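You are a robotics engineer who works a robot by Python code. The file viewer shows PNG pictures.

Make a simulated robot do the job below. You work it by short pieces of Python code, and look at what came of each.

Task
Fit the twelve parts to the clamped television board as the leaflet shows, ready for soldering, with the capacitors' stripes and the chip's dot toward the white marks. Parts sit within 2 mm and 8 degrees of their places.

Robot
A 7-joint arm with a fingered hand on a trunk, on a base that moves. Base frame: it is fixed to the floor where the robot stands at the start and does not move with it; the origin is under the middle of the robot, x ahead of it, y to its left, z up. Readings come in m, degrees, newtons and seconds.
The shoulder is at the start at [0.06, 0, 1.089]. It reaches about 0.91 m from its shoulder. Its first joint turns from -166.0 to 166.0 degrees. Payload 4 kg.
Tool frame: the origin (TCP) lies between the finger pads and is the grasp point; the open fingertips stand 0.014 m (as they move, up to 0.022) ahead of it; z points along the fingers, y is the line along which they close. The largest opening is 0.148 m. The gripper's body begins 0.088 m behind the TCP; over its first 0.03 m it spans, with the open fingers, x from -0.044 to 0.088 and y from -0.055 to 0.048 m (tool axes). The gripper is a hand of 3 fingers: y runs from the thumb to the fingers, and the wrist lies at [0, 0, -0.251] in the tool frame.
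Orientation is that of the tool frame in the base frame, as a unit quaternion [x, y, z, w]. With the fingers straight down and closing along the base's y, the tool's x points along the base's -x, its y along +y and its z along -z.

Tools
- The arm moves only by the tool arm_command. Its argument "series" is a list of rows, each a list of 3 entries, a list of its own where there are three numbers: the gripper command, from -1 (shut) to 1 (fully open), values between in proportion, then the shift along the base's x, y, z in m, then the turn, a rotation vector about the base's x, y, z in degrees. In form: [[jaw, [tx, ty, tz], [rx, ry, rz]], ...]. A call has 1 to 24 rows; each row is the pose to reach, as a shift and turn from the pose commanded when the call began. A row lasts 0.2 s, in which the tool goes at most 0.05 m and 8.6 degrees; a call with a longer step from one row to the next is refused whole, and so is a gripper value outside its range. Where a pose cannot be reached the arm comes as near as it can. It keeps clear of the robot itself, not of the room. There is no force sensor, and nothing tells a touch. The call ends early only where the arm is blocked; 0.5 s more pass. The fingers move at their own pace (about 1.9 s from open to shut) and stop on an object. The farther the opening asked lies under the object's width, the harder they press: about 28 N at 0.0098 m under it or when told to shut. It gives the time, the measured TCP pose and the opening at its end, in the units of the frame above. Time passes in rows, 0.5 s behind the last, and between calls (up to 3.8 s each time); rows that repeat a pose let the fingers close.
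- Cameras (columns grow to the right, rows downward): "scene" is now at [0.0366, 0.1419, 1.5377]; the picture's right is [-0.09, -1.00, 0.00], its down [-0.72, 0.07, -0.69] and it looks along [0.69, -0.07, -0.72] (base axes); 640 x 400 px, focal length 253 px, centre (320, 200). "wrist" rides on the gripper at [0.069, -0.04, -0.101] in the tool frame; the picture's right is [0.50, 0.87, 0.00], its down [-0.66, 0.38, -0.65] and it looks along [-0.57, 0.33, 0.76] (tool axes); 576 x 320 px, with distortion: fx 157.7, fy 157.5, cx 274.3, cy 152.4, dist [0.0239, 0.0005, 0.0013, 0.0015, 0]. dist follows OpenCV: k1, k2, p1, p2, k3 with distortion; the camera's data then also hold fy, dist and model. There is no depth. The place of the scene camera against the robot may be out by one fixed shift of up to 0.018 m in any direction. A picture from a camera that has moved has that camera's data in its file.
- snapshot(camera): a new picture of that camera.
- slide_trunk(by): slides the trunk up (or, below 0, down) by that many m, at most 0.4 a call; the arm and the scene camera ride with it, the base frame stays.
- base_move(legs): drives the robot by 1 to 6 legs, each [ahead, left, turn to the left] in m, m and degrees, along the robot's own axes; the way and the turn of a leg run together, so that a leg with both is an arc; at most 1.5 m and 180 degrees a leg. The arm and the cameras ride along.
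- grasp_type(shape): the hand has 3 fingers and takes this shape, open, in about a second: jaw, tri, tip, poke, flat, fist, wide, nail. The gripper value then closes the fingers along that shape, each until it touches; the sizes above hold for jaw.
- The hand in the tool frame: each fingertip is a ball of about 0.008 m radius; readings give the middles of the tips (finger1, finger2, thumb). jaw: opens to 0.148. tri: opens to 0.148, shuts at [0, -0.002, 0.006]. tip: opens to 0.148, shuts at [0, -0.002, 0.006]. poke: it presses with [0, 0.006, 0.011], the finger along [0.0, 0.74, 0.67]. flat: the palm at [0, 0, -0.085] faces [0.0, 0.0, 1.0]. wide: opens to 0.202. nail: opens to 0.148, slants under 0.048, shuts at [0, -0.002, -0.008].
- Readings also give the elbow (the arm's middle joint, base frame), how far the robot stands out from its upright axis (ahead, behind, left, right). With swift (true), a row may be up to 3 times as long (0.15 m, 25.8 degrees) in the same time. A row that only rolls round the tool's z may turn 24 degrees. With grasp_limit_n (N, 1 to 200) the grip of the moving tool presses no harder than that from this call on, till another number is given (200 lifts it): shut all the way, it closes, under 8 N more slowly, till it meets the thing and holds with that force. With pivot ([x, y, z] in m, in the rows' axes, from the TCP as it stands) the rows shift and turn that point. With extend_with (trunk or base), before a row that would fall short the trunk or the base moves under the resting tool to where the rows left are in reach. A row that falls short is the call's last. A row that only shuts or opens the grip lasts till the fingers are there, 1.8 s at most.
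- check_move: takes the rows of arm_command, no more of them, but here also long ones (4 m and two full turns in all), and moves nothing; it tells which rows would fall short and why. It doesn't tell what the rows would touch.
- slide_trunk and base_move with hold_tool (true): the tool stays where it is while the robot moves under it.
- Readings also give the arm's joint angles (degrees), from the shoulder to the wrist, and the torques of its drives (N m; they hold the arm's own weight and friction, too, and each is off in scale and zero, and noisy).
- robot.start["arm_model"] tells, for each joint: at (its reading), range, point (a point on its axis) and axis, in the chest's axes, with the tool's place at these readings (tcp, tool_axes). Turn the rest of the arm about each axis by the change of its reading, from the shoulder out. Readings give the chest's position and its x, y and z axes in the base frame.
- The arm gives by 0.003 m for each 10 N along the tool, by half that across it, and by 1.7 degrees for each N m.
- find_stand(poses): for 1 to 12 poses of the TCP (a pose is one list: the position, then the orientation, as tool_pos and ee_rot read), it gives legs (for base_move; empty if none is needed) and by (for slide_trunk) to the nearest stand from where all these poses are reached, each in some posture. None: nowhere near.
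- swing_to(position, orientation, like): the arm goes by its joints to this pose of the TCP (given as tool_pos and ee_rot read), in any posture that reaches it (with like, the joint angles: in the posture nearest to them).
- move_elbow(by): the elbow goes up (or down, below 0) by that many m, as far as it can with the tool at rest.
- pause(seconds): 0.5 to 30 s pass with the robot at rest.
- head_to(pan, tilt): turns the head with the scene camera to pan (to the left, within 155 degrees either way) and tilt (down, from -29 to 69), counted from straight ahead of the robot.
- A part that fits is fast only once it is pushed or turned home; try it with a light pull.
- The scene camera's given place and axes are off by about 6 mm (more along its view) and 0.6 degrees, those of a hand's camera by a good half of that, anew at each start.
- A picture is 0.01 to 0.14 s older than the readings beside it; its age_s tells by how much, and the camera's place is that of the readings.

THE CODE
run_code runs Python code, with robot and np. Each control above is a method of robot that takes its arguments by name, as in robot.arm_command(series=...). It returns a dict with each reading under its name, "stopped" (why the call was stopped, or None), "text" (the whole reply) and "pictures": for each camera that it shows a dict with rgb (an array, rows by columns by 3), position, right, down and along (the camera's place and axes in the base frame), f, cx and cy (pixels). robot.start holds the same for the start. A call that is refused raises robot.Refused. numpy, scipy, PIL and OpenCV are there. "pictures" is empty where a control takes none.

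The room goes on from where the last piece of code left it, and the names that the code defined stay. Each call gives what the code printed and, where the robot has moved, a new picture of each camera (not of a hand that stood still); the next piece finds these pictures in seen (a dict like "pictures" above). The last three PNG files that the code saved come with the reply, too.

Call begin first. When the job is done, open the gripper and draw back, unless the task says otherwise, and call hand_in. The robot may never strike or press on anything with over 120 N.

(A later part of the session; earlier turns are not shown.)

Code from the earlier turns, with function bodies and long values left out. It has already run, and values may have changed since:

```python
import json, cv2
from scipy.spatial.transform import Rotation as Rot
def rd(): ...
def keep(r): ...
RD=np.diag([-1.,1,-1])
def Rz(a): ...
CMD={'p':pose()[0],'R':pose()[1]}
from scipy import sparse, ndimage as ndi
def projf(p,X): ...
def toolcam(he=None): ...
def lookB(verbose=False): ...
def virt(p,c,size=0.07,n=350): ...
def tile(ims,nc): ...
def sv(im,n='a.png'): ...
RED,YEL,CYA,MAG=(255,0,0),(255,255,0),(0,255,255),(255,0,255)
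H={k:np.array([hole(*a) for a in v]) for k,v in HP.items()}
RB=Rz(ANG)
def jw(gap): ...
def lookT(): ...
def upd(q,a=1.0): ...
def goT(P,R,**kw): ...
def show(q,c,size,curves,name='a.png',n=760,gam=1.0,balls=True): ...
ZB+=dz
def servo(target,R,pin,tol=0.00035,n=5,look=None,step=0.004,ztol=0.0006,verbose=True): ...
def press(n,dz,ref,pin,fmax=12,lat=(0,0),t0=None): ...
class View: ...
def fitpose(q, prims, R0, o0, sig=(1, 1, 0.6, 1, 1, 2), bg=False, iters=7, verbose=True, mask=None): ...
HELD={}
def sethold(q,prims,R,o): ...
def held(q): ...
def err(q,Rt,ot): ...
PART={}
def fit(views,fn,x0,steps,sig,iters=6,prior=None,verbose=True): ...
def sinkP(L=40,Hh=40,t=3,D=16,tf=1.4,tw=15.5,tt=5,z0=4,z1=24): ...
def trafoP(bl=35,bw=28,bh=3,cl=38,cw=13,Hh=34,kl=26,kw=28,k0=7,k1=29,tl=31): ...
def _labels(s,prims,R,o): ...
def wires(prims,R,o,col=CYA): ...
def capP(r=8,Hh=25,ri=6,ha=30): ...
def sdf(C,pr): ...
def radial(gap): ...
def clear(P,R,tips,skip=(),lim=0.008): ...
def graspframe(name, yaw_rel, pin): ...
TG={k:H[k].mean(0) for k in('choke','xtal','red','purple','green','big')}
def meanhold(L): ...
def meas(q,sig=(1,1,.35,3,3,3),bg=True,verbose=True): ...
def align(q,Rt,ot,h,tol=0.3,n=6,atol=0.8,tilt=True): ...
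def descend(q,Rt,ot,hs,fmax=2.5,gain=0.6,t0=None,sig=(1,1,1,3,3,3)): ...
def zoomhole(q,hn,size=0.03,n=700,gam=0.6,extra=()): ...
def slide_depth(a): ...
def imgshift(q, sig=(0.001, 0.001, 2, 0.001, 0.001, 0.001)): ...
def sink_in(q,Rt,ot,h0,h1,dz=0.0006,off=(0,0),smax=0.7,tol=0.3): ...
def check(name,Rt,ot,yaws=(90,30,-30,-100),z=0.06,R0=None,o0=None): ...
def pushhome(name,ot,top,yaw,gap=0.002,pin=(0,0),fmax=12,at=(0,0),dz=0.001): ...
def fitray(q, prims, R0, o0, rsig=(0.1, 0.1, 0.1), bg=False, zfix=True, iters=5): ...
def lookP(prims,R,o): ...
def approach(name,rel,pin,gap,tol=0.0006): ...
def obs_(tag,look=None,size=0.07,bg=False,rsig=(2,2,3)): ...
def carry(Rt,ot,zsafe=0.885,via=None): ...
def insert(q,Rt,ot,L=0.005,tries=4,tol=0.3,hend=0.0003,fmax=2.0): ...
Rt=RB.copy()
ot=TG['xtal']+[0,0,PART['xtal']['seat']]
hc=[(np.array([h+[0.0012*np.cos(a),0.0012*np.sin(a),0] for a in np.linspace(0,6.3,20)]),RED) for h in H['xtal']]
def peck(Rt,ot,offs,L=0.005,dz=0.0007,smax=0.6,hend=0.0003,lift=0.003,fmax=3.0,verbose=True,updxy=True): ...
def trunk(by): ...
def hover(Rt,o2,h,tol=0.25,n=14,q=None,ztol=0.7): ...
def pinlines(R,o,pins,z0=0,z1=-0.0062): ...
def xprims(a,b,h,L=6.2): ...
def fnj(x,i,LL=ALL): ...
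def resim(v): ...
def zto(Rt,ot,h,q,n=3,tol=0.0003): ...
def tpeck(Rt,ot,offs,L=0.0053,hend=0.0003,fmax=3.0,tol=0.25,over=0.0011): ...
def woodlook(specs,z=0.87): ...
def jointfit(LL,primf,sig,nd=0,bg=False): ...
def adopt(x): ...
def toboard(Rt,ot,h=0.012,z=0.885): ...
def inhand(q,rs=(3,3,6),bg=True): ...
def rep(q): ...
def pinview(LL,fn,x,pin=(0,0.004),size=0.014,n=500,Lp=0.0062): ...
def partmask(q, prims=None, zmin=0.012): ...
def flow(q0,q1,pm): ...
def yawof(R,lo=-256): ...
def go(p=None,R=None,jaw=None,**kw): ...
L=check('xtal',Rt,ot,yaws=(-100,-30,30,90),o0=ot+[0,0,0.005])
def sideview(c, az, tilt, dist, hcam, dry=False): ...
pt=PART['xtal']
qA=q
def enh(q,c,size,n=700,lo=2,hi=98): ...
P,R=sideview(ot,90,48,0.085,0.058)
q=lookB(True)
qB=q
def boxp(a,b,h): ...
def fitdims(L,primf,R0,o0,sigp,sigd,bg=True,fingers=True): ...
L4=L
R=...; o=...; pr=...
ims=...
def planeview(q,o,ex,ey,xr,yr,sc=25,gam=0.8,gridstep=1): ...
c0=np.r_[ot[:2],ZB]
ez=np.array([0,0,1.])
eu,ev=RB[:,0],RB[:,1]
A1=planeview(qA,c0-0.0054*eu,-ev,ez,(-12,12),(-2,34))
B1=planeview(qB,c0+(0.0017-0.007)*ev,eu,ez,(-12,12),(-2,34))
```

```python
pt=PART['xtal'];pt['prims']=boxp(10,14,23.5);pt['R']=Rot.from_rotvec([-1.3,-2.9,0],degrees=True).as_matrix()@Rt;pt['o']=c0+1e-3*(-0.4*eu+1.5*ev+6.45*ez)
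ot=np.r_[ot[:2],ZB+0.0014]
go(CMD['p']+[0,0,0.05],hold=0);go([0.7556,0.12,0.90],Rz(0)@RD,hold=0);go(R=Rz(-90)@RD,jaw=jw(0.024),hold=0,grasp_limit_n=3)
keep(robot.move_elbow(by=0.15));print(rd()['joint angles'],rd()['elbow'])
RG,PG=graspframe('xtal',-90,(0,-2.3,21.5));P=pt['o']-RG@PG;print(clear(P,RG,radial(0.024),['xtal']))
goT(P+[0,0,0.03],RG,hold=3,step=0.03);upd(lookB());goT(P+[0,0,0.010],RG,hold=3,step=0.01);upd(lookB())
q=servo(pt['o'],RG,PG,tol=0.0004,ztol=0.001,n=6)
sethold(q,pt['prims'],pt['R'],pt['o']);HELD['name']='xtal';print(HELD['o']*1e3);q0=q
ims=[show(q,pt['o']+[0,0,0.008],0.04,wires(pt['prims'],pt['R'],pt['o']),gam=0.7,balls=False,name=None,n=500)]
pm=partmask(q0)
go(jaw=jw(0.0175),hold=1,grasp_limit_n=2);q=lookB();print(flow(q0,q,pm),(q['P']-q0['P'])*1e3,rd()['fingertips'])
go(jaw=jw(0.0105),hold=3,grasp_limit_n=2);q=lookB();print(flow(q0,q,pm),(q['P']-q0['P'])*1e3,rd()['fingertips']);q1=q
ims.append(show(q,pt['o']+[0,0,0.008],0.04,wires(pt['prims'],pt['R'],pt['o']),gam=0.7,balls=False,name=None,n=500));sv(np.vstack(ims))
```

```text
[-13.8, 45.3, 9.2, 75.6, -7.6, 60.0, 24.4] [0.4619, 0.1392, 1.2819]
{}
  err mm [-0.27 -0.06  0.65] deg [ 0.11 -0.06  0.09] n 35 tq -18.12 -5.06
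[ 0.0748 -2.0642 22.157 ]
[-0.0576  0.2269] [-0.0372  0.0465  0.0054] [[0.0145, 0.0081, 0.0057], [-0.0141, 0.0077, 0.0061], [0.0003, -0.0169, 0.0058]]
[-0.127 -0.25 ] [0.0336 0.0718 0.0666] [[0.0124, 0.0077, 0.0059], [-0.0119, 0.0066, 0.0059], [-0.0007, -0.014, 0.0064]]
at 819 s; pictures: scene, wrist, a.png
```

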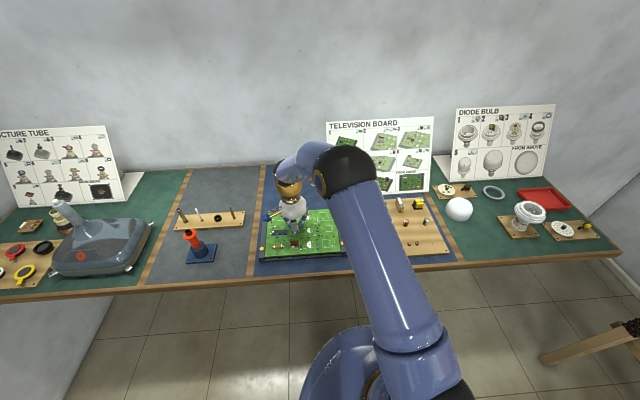

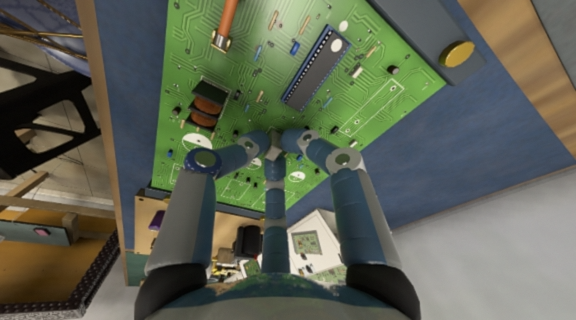

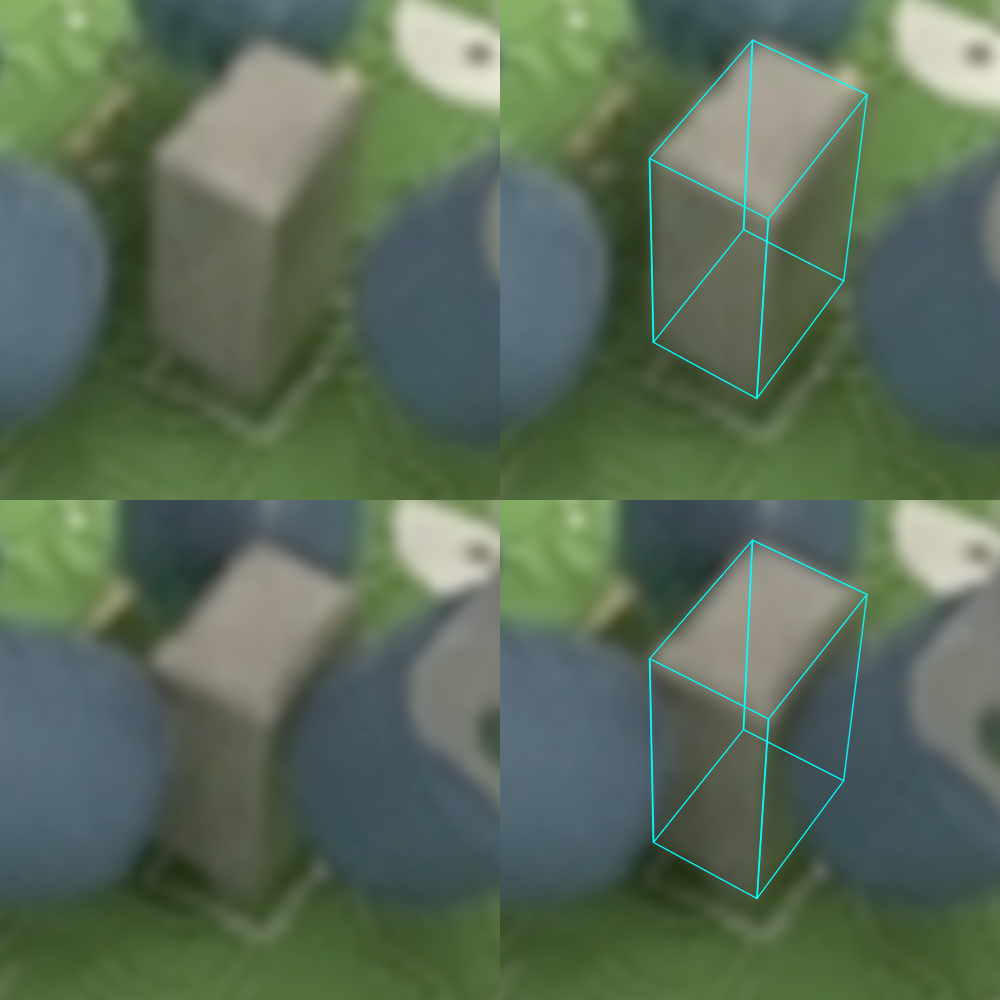

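```python
print('fit bias',inhand(q1),HELD['o']*1e3,imgshift(q1))
pm=partmask(q1)
go(CMD['p']+[0,0,0.003],step=0.0015,hold=3);q=lookB();print(flow(q1,q,pm),inhand(q));err(q,Rt,ot)
q=hover(Rt,ot,0.0068,q=q,tol=0.22);print(flow(q1,q,pm),inhand(q));q2=q
def descend(q0,Rt,ot,pm,hend=0.0003,smax=0.6,dz=0.0008,n=14,fmax=3):
    t0=q0['tq'][1];q=q0
    for k in range(n):
        e=(held(q)[1]-ot);trunk(-round(max(0.0005,min(dz if e[2]>0.0035 else 0.0012,e[2]-hend)),4));q=lookB();f_=flow(q0,q,pm);R,o=held(q);e=(o-ot)*1e3
        print('  ',e.round(2),'yaw %.1f'%Rot.from_matrix(R@Rt.T).as_rotvec(degrees=True)[2],'flow',f_.round(2),'dtq %.1f'%(q['tq'][1]-t0),q['n'])
        if f_[0]>smax or e[2]<hend*1e3+0.3 or q['tq'][1]-t0>fmax: break
    q['flow']=f_;return q
q=descend(q2,Rt,ot,pm)
```

```text
fit bias (array([ 0.52, -2.39, 22.13]), array([-0.5,  0.7,  1. ])) [ 0.0748 -2.0642 22.157 ] [-0.4711  0.3337]
[ 0.1536 -0.0007] (array([ 0.29, -2.67, 22.12]), array([0.4, 0.4, 0.5]))
  part err mm [-0.25  1.65  7.01] deg [-1.27 -2.84 -0.02] tq -18.12 tips [[12.4, 7.7, 5.9], [-11.9, 6.6, 5.9], [-0.7, -14.0, 6.4]] t 820.0
 hover [-0.22 -0.16  7.21] [-0.  0. -0.] moves 11 [0.134  0.3267] (array([ 0.53, -2.58, 22.16]), array([-0.7,  1.9,  1.7]))
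   [0.07 0.07 6.56] yaw -0.0 flow [-0.06  0.05] dtq 0.2 43
   [0.21 0.17 5.52] yaw -0.0 flow [0.29 0.09] dtq 0.2 41
   [0.22 0.17 5.5 ] yaw 0.0 flow [0.28 0.09] dtq 0.2 42
   [0.37 0.25 4.78] yaw -0.0 flow [ 0.48 -0.  ] dtq 0.4 41
   [0.32 0.3  4.09] yaw 0.0 flow [ 0.52 -0.07] dtq 0.9 41
   [0.44 0.37 3.82] yaw -0.0 flow [ 0.85 -0.15] dtq 1.2 39
at 832 s; pictures: scene, wrist
```

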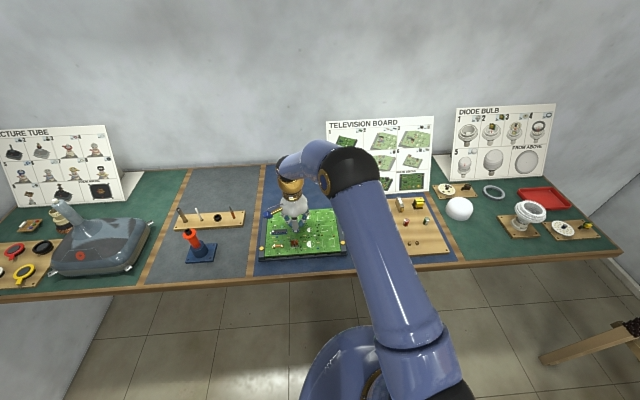

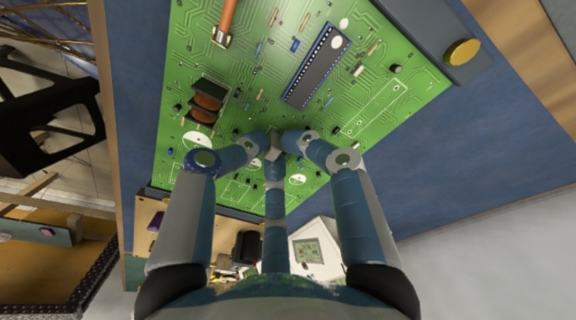

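```python
qh=q
go(jaw=jw(0.0175),hold=3,grasp_limit_n=2);qa=lookB();print(flow(q2,qa,pm))
go(jaw=jw(0.021),hold=3,grasp_limit_n=2);qb=lookB();print(flow(q2,qb,pm))
ims=[show(qq,ot+[0,0,0.013],0.04,wires(HELD['prims'],Rt,ot+[0,0,0.005]),gam=0.7,balls=False,name=None,n=500) for qq in(qh,qa,qb)]
sv(np.hstack([np.vstack([im[:,:500],im[:,500:]]) for im in ims]))
```

```text
[ 1.8789 -0.0158]
[ 1.8058 -0.0104]
at 834 s; pictures: scene, wrist, a.png
```

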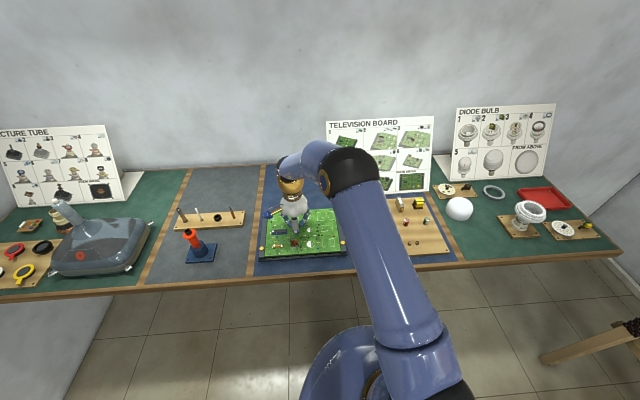

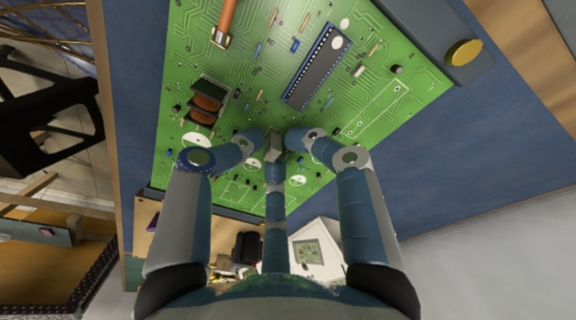

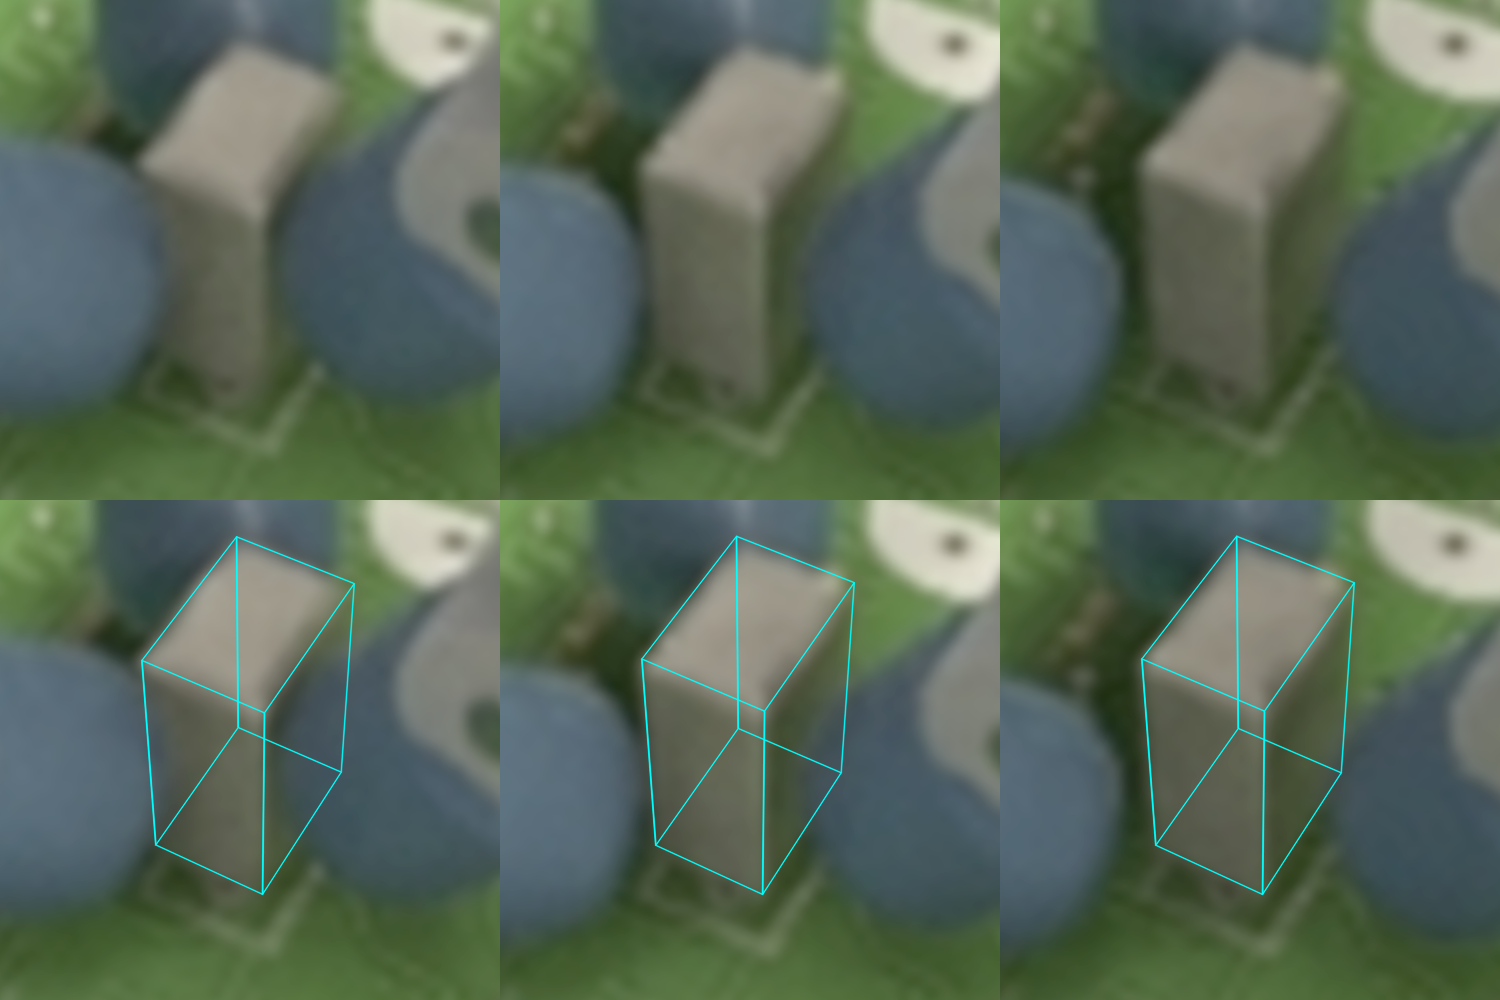

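```python
go(jaw=jw(0.026),hold=0);go(CMD['p']+[0,0,0.035],step=0.007,hold=0)
PART['xtal']['R'],PART['xtal']['o']=Rt,ot+[0,0,0.005]
def sidelook(c,az,tilt=48,dist=0.085,hcam=0.058,zs=0.895,up=0.045):
    P,R=sideview(c,az,tilt,dist,hcam);cl=clear(P,R,radial(0.004),lim=0.01);Cc=P+R@toolcam()['position']
    dc={k:round(min(sdf((Cc-pt['o'])[None]@pt['R'],pr)[0] for pr in pt['prims'] if pr[0]!='s')*1e3) for k,pt in PART.items()};dc={k:v for k,v in dc.items() if v<45}
    if cl or any(v<28 for v in dc.values()): print('no room',cl,dc);return None
    if CMD['p'][2]<zs-0.002: go([CMD['p'][0],CMD['p'][1],zs],hold=0)
    go([c[0],c[1],zs],Rz(az-30)@RD,jaw=jw(0.004),hold=0)
    goT(P+[0,0,max(up,zs-P[2])],R,hold=0);goT(P,R,hold=3,step=0.015);q=lookB();print('side',az,q['n'],dc)
    go(CMD['p']+[0,0,max(up,zs-P[2])],hold=0,step=0.025);go([c[0],c[1],zs],Rz(az-30)@RD,hold=0);return q
qA=sidelook(ot,0);qB=sidelook(ot,90)
A1=planeview(qA,c0-0.005*eu,-ev,ez,(-12,12),(-2,34));B1=planeview(qB,c0-0.007*ev,eu,ez,(-12,12),(-2,34))
sv(np.hstack([A1[0],B1[0]]));sv(np.hstack([enh(qA,ot+[0,0,0.003],0.022),enh(qB,ot+[0,0,0.003],0.022)]),'b.png')
```

```text
side 0 30 {'choke': 37}
side 90 16 {}
at 854 s; pictures: scene, wrist, a.png, b.png
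```

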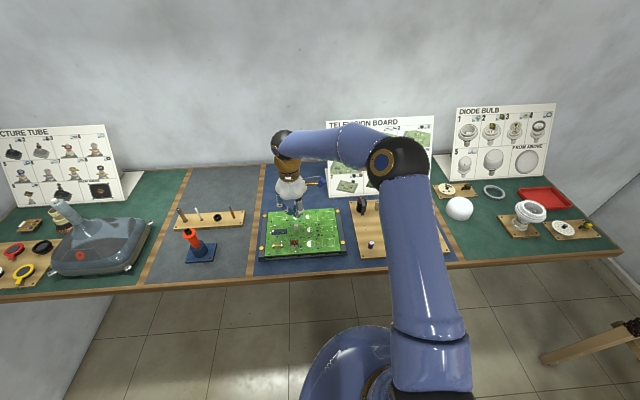

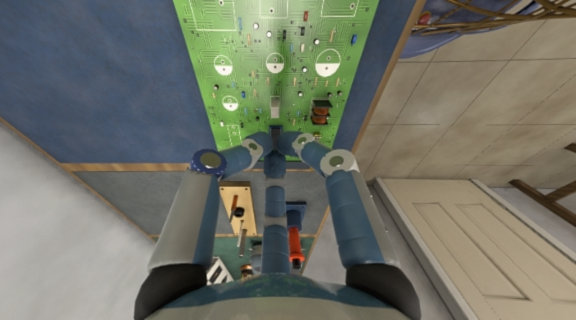

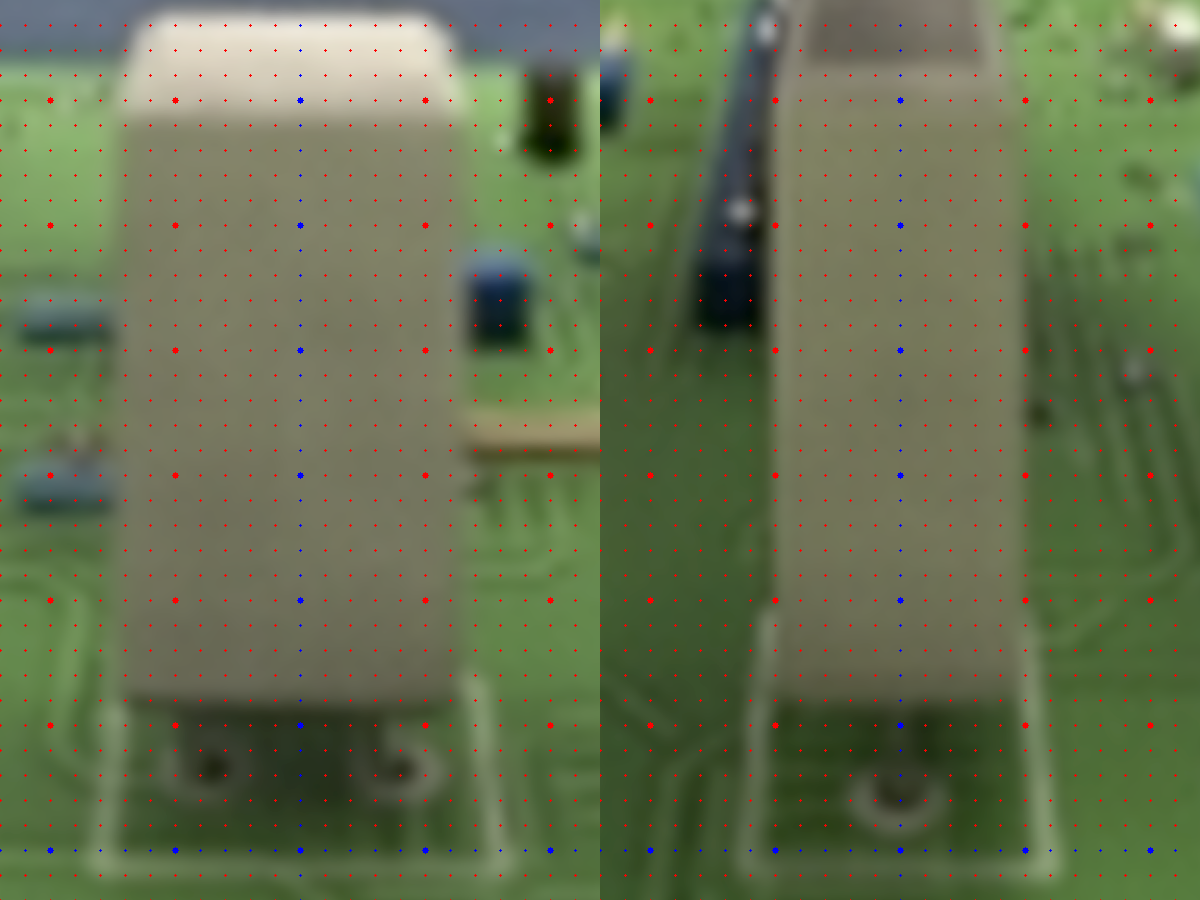

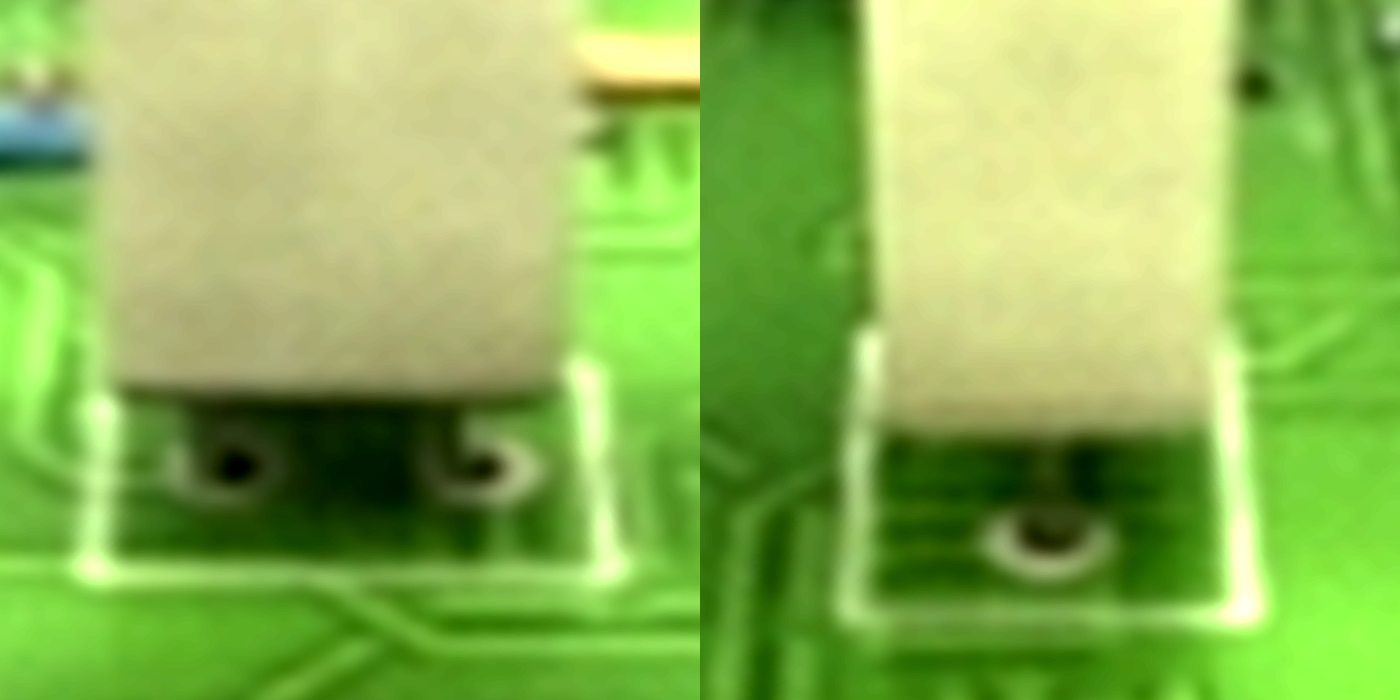

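```python
PART['xtal']['o']=c0+1e-3*(0.35*ev+5.9*ez)
go(R=Rz(-90)@RD,hold=0);keep(robot.move_elbow(by=0.1))
RP=RB@Rz(-90)@RD;PP=np.array([0,0.004,0.0152]);tp=ot+[0,0,0.0235]
go(jaw=jw(0.0005),hold=0,grasp_limit_n=3)
goT(tp+[0,0,0.025]-RP@PP,RP,hold=2);upd(lookB())
q=servo(tp+[-0.0003,-0.0003,0.009],RP,PP,tol=0.0006,ztol=0.001,n=4);upd(q);qs0=q
Lp=press(14,0.001,tp,PP,15,lat=(-0.0001,-0.00015))
ims=[show(qq,ot+[0,0,0.013],0.04,wires(HELD['prims'],Rt,ot+[0,0,0.0045]),gam=0.7,balls=False,name=None,n=400) for qq in(qs0,Lp[len(Lp)//2],Lp[-1])]
sv(np.hstack([np.vstack([im[:,:400],im[:,400:]]) for im in ims]))
```

```text
err mm [-0.15  1.54 -0.22] deg [-0.05 -0.06 -0.01] n 42 tq -18.37 -4.96
  err mm [-0.11  0.61 -0.45] deg [-0.08 -0.07 -0.01] n 45 tq -18.13 -4.98
  err mm [-0.07  0.68  0.27] deg [-0.09 -0.12 -0.01] n 47 tq -17.97 -5.09
  err mm [ 0.19 -0.62 -0.48] deg [-0.1  -0.04 -0.03] n 46 tq -17.72 -5.22
  pos [-0.15 -0.87  8.48] lag [0.1 0.2 1. ] F~ -0.7 tips [[5.4, 4.0, 7.0], [-6.3, 4.3, 7.6], [0.0, -7.9, 5.9]] n 50
  pos [-0.91 -0.7   6.75] lag [-0.6  0.5  0.2] F~ 0.1 tips [[5.4, 4.0, 7.0], [-6.3, 4.3, 7.6], [0.0, -7.9, 5.9]] n 46
  pos [-1.77 -0.66  6.63] lag [-1.4  0.7  1.1] F~ 2.2 tips [[5.4, 4.0, 7.0], [-6.3, 4.3, 7.6], [0.0, -7.9, 5.9]] n 48
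  pos [-1.58 -0.57  6.57] lag [-1.1  1.   2. ] F~ 2.4 tips [[5.4, 4.0, 7.0], [-6.3, 4.3, 7.6], [0.0, -7.9, 5.9]] n 47
  pos [-1.33 -0.82  5.47] lag [-0.7  0.8  2. ] F~ 4.9 tips [[5.4, 4.0, 7.0], [-5.6, 3.2, 7.0], [0.0, -7.9, 5.9]] n 44
  pos [-1.41 -0.83  4.55] lag [-0.7  1.   2. ] F~ 6.2 tips [[5.4, 4.0, 7.0], [-5.6, 3.2, 7.0], [0.0, -7.9, 5.9]] n 44
  pos [-1.86 -0.83  4.26] lag [-1.   1.1  2.8] F~ 6.9 tips [[5.4, 4.0, 7.0], [-5.6, 3.2, 7.0], [0.0, -7.9, 5.9]] n 45
  pos [-1.63 -1.82  2.53] lag [-0.7  0.3  2. ] F~ 6.2 tips [[6.5, 3.7, 6.1], [-5.6, 3.2, 7.0], [0.0, -7.9, 5.9]] n 45
  pos [-2.18 -1.79  2.01] lag [-1.1  0.5  2.5] F~ 6.5 tips [[6.5, 3.7, 6.1], [-5.6, 3.2, 7.0], [0.0, -7.9, 5.9]] n 46
  pos [-2.17 -1.8   2.01] lag [-1.   0.6  3.5] F~ 7.1 tips [[6.5, 3.7, 6.1], [-5.6, 3.2, 7.0], [0.0, -7.9, 5.9]] n 46
  pos [-2.42 -1.48  1.81] lag [-1.2  1.1  4.3] F~ 9.2 tips [[5.9, 3.3, 5.8], [-5.6, 3.2, 7.0], [0.0, -7.9, 5.9]] n 46
  pos [-1.51 -1.14  1.57] lag [-0.2  1.5  5.1] F~ 10.5 tips [[6.2, 3.5, 6.0], [-5.6, 3.2, 7.0], [0.0, -7.9, 5.9]] n 44
  pos [-1.73 -1.3   1.55] lag [-0.3  1.5  6. ] F~ 12.0 tips [[5.4, 3.4, 5.8], [-6.6, 3.0, 5.2], [0.0, -7.9, 5.9]] n 42
  pos [-1.69 -1.11  1.29] lag [-0.2  1.9  6.8] F~ 16.3 tips [[6.1, 2.9, 5.8], [-6.6, 3.0, 5.2], [0.0, -7.9, 5.9]] n 46
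at 876 s; pictures: scene, wrist, a.png
```

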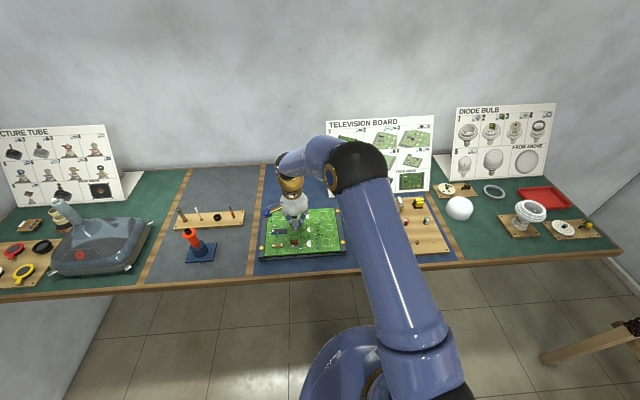

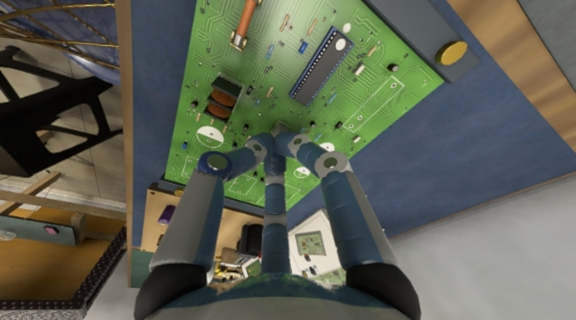

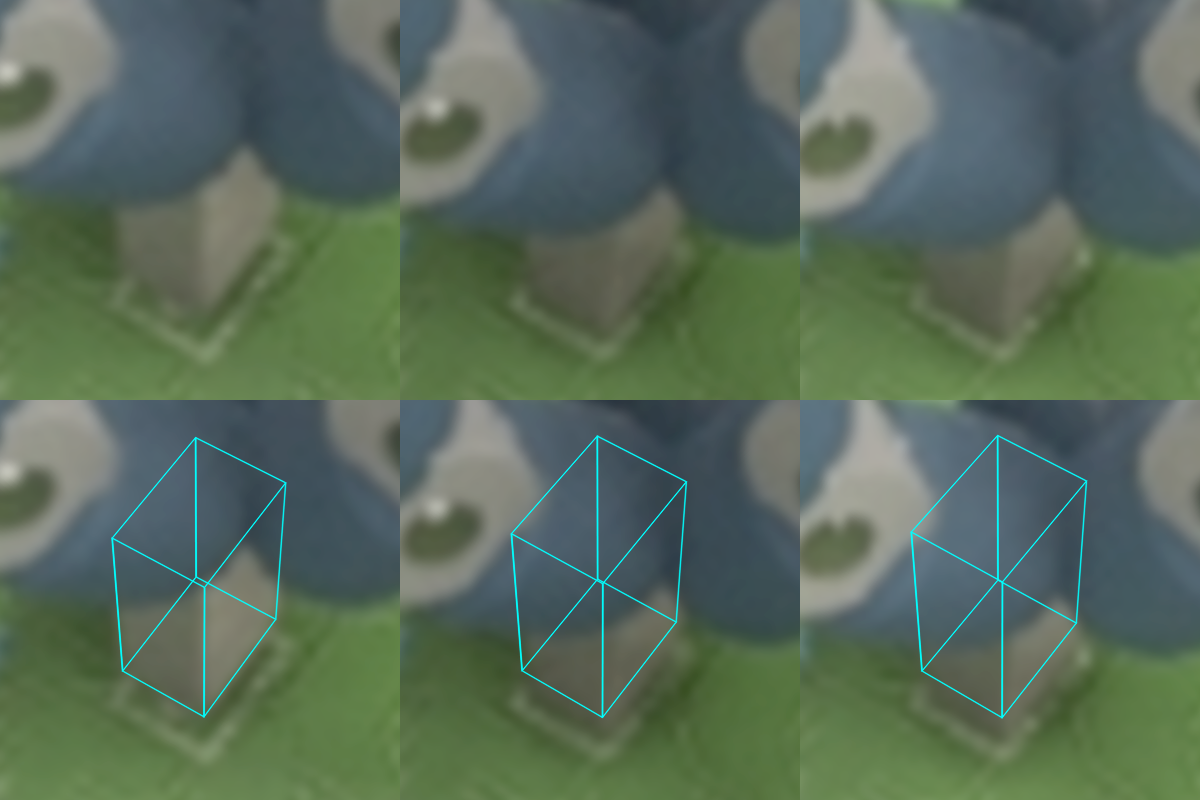

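```python
go(CMD['p']+[0,0,0.035],step=0.006,hold=0)
go(jaw=0.5,hold=0);L=check('xtal',Rt,ot,yaws=(-100,-30,30,90))
qA=sidelook(ot,0)
A1=planeview(qA,c0-0.005*eu,-ev,ez,(-12,12),(-4,30));sv(np.hstack([A1[0],cv2.resize(enh(qA,ot+[0,0,0.005],0.025),(850,850))]),'b.png')
```

```text
fit [-0.3   0.4  -0.59  0.    0.1  -0.4 ] sd [0.19 0.2  0.09 0.53 0.47 0.42] rms 6.15 it 2
xtal offset mm [-0.3   0.4  -0.09] deg [ 0.   0.1 -0.4] [72, 70, 67, 61]
side 0 30 {'choke': 37}
at 898 s; pictures: scene, wrist, a.png, b.png
```

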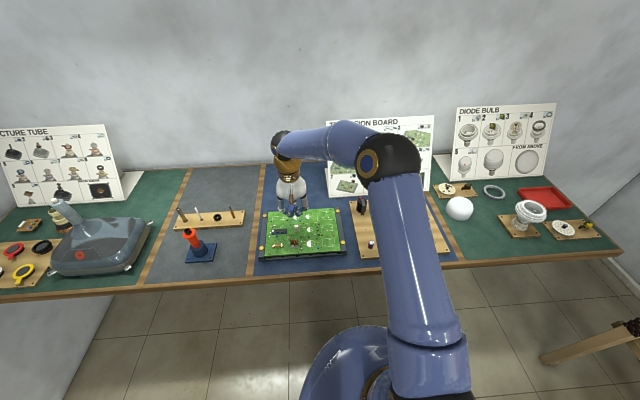

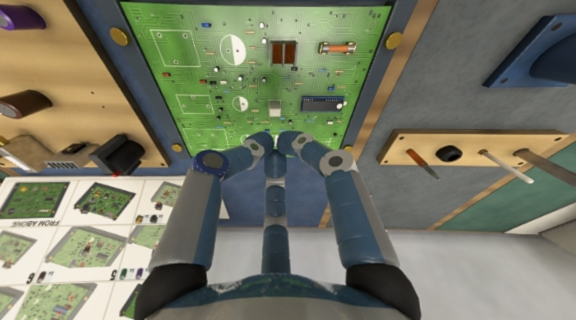

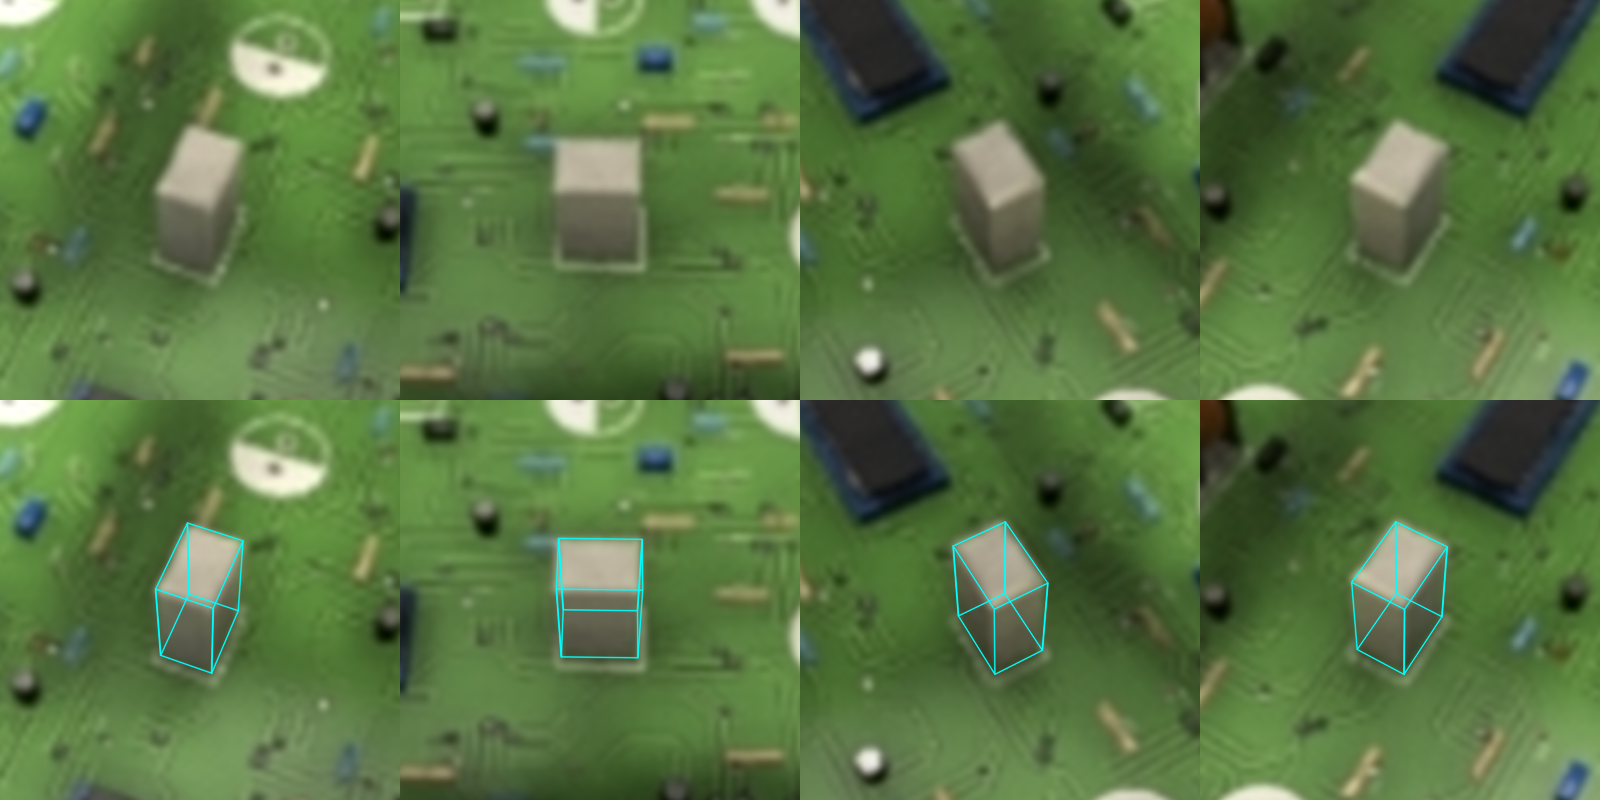

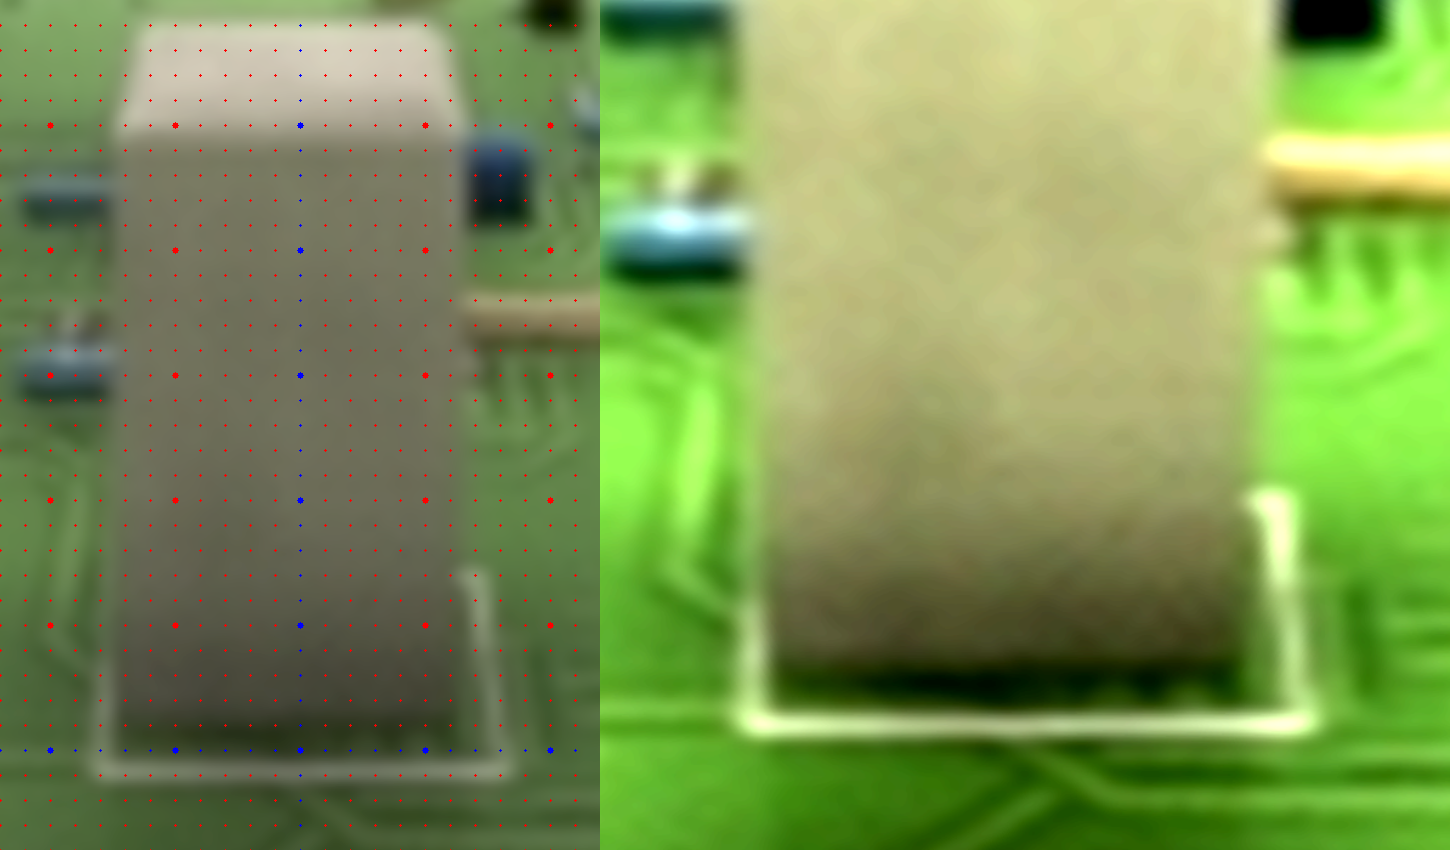

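```python
go(R=Rz(-100)@RD,hold=0);keep(robot.move_elbow(by=0.1))
name='red';pt=PART[name];print(pt['R'].round(3),pt['o'])
q=approach(name,-120,(0,0,23),0.028,tol=0.0005);q0=q
ims=[show(q,pt['o']+[0,0,0.012],0.05,wires(pt['prims'],pt['R'],pt['o']),gam=0.75,balls=False,name=None,n=500)]
sv(np.vstack(ims))
```

```text
[[ 1. -0.  0.]
 [ 0.  1.  0.]
 [ 0.  0.  1.]] [ 0.7543 -0.2748  0.7756]
clear tray {('red', 0): np.float64(4.9), ('red', 1): np.float64(4.9), ('red', 2): np.float64(4.9)}
[-0.848  -1.1584  0.    ]
  err mm [ 0.1   0.09 -0.11] deg [0.23 0.06 0.11] n None tq -19.22 -4.76
[-0.2506 -0.6784  0.    ] [ 2.1 -1.8 -0.8 -0.9]
in hand [-0.1293 -0.0459 22.8881]
at 909 s; pictures: scene, wrist, a.png
```

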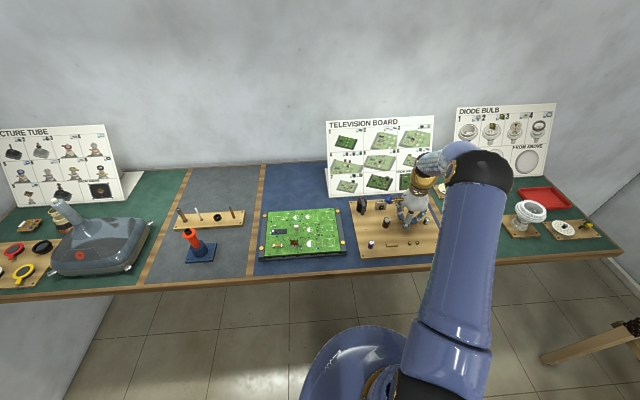

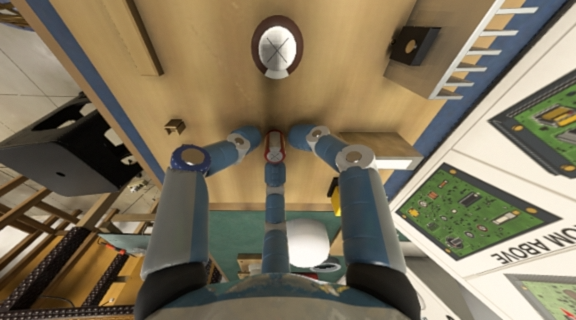

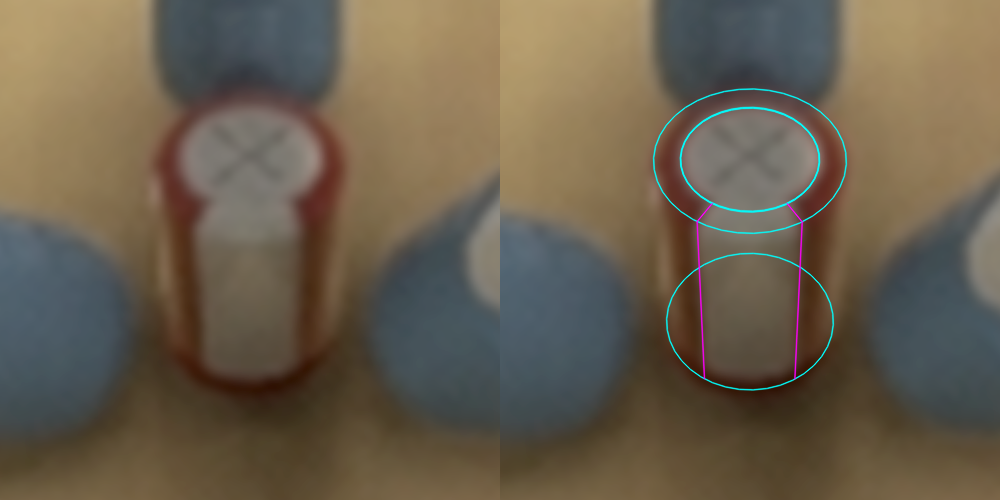

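```python
def grasp(q0,g1,g2,lim=2.5):
    pm=partmask(q0);R,o=held(q0)
    go(jaw=jw(g1),hold=1,grasp_limit_n=lim);q=lookT();print('g1',flow(q0,q,pm).round(2),(np.array(rd()['fingertips'])*1e3).round(1).tolist())
    go(jaw=jw(g2),hold=3,grasp_limit_n=lim);q=lookT();print('g2',flow(q0,q,pm).round(2),rd()['finger_gap'],(np.array(rd()['fingertips'])*1e3).round(1).tolist());return q
ims=[]
q1=grasp(q0,0.0215,0.013);q1=obs_('held',look=lambda:q1,size=0.05,rsig=(3,3,5));pm=partmask(q1)
for k in range(3):
    go(CMD['p']+[0,0,0.003],step=0.0015,hold=2);q=lookT();print('lift',flow(q1,q,pm).round(2),q['tq'][1])
go(CMD['p']+[0,0,0.02],step=0.005,hold=2);q=obs_('up',size=0.05,rsig=(3,3,5));print(flow(q1,q,pm).round(2));sv(np.hstack(ims))
```

```text
g1 [ 0.07 -0.06] [[16.1, 9.1, 5.9], [-15.9, 8.3, 6.1], [0.1, -17.5, 5.3]]
g2 [ 1.57 -0.81] 0.0158 [[15.3, 8.0, 6.3], [-14.1, 8.1, 5.3], [0.1, -14.9, 5.9]]
held t 911.3 gap 0.0158 [[15.3, 8.0, 6.3], [-14.1, 8.1, 5.3], [0.1, -14.9, 5.9]] | in hand [-1.59  0.7  22.88] turn [ 1.2 -1.8  0.1] rms 6.4
lift [-0.05 -0.01] -18.85
lift [-0.05 -0.02] -19.17
lift [-0.16  0.22] -19.0
up t 916.3 gap 0.0169 [[14.2, 7.5, 5.9], [-12.8, 7.3, 5.2], [0.1, -14.9, 5.9]] | in hand [-1.83  1.22 22.88] turn [-0.7 -2.5 -3.6] rms 7.0
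[-0.22  0.36]
at 916 s; pictures: scene, wrist, a.png
```

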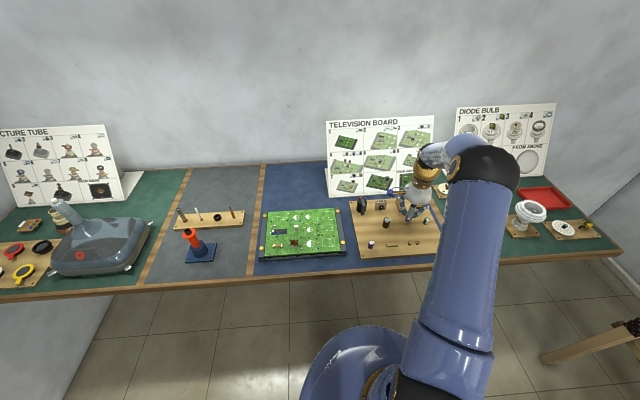

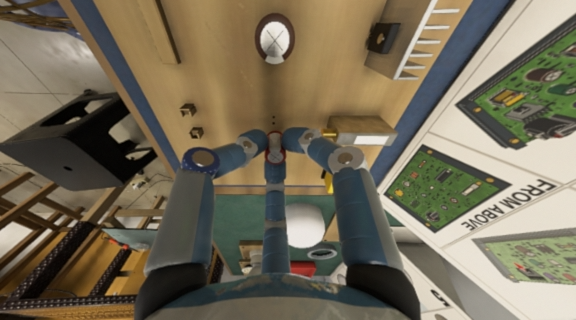

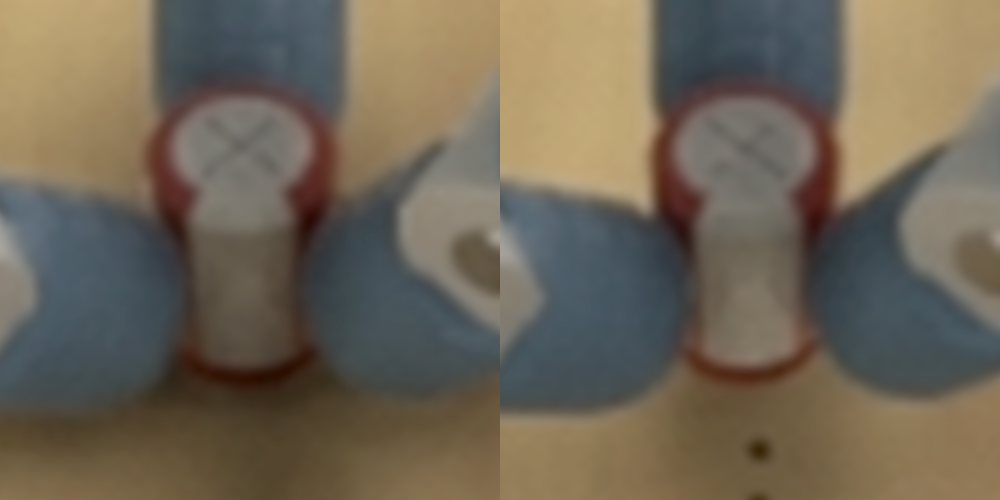

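```python
def centre_depth(xy=(0,0),a=1.0):
    ax=HELD['R'][:,2];c=HELD['o']+ax*((0.006-HELD['o'][2])/ax[2]);d=HELD['o']-toolcam()['position'];d/=np.linalg.norm(d)
    e=np.array(xy)*1e-3-c[:2];t=e@d[:2]/(d[:2]@d[:2]);slide_depth(a*t);print('centre at fingers',(c[:2]*1e3).round(2),'slide',round(t*1e3,2),'->',(HELD['o']*1e3).round(2))
def tilts(): 
    return np.degrees(HELD['R'][:2,2]).round(1),round(np.degrees(np.arctan2(HELD['R'][1,1],HELD['R'][0,1])),1)
HELD['R'],HELD['o']=q['h'];centre_depth();ims=[]
for k in range(2):
    q=obs_('up',look=lambda:q,size=0.05,rsig=(4,4,6));HELD['R'],HELD['o']=q['h'];print(tilts());centre_depth()
R,o=held(q);R2,o2,v=fitpose(q,HELD['prims'],R,o,(2,2,3,4,4,6));print('free depth',q['R'].T@(o2-q['P'])*1e3)
a=show(q,o+[0,0,0.012],0.04,wires(HELD['prims'],R,o),gam=0.75,balls=False,name=None,n=500)
Rt=RB;ot=np.r_[TG[name][:2],ZB+pt['seat']]
q=toboard(Rt,ot,0.014)
for k in range(2):
    q=obs_('h14',look=lambda:q,size=0.05,bg=True,rsig=(4,4,6))
R,o=held(q)
def holecurves(name): return [(np.array([h+[0.001*np.cos(a),0.001*np.sin(a),0] for a in np.linspace(0,6.3,20)]),RED) for h in H[name]]
b=show(q,o+[0,0,0.008],0.05,wires(HELD['prims'],R,o)+holecurves(name),gam=0.75,balls=False,name=None,n=500);sv(np.vstack([a,b]))
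```

```text
centre at fingers [-1.04  0.93] slide -2.33 -> [-0.65  0.53 21.  ]
up t 916.3 gap 0.0169 [[14.2, 7.5, 5.9], [-12.8, 7.3, 5.2], [0.1, -14.9, 5.9]] | in hand [-0.72  0.6  21.  ] turn [-0.6 -0.7 -0.1] rms 7.1
(array([ 3.4, -1.5]), np.float64(-33.6))
centre at fingers [0.17 0.19] slide 0.08 -> [-0.77  0.62 21.07]
up t 916.3 gap 0.0169 [[14.2, 7.5, 5.9], [-12.8, 7.3, 5.2], [0.1, -14.9, 5.9]] | in hand [-0.81  0.58 21.07] turn [ 0.1 -0.1  0.4] rms 7.0
(array([ 3.5, -1.4]), np.float64(-33.1))
centre at fingers [0.12 0.2 ] slide -0.0 -> [-0.81  0.58 21.07]
fit [ 0.08 -0.42 -0.34 -0.41 -0.08  1.03] sd [0.26 0.26 0.4  0.81 0.62 1.12] rms 6.98 it 2
free depth [-1.1424  0.8552 21.4061]
  part err mm [-1.14  0.23 13.24] deg [ 0.06 -0.13  0.02] tq -20.14 tips [[14.2, 6.6, 5.0], [-13.8, 7.8, 4.7], [0.1, -14.9, 5.9]] t 921.7
h14 t 921.7 gap 0.0165 [[14.2, 6.6, 5.0], [-13.8, 7.8, 4.7], [0.1, -14.9, 5.9]] | in hand [-0.49  0.49 21.09] turn [0.3 0.6 0.9] rms 7.9
h14 t 921.7 gap 0.0165 [[14.2, 6.6, 5.0], [-13.8, 7.8, 4.7], [0.1, -14.9, 5.9]] | in hand [-0.49  0.49 21.09] turn [0.3 0.6 0.9] rms 7.9
at 922 s; pictures: scene, wrist, a.png
```

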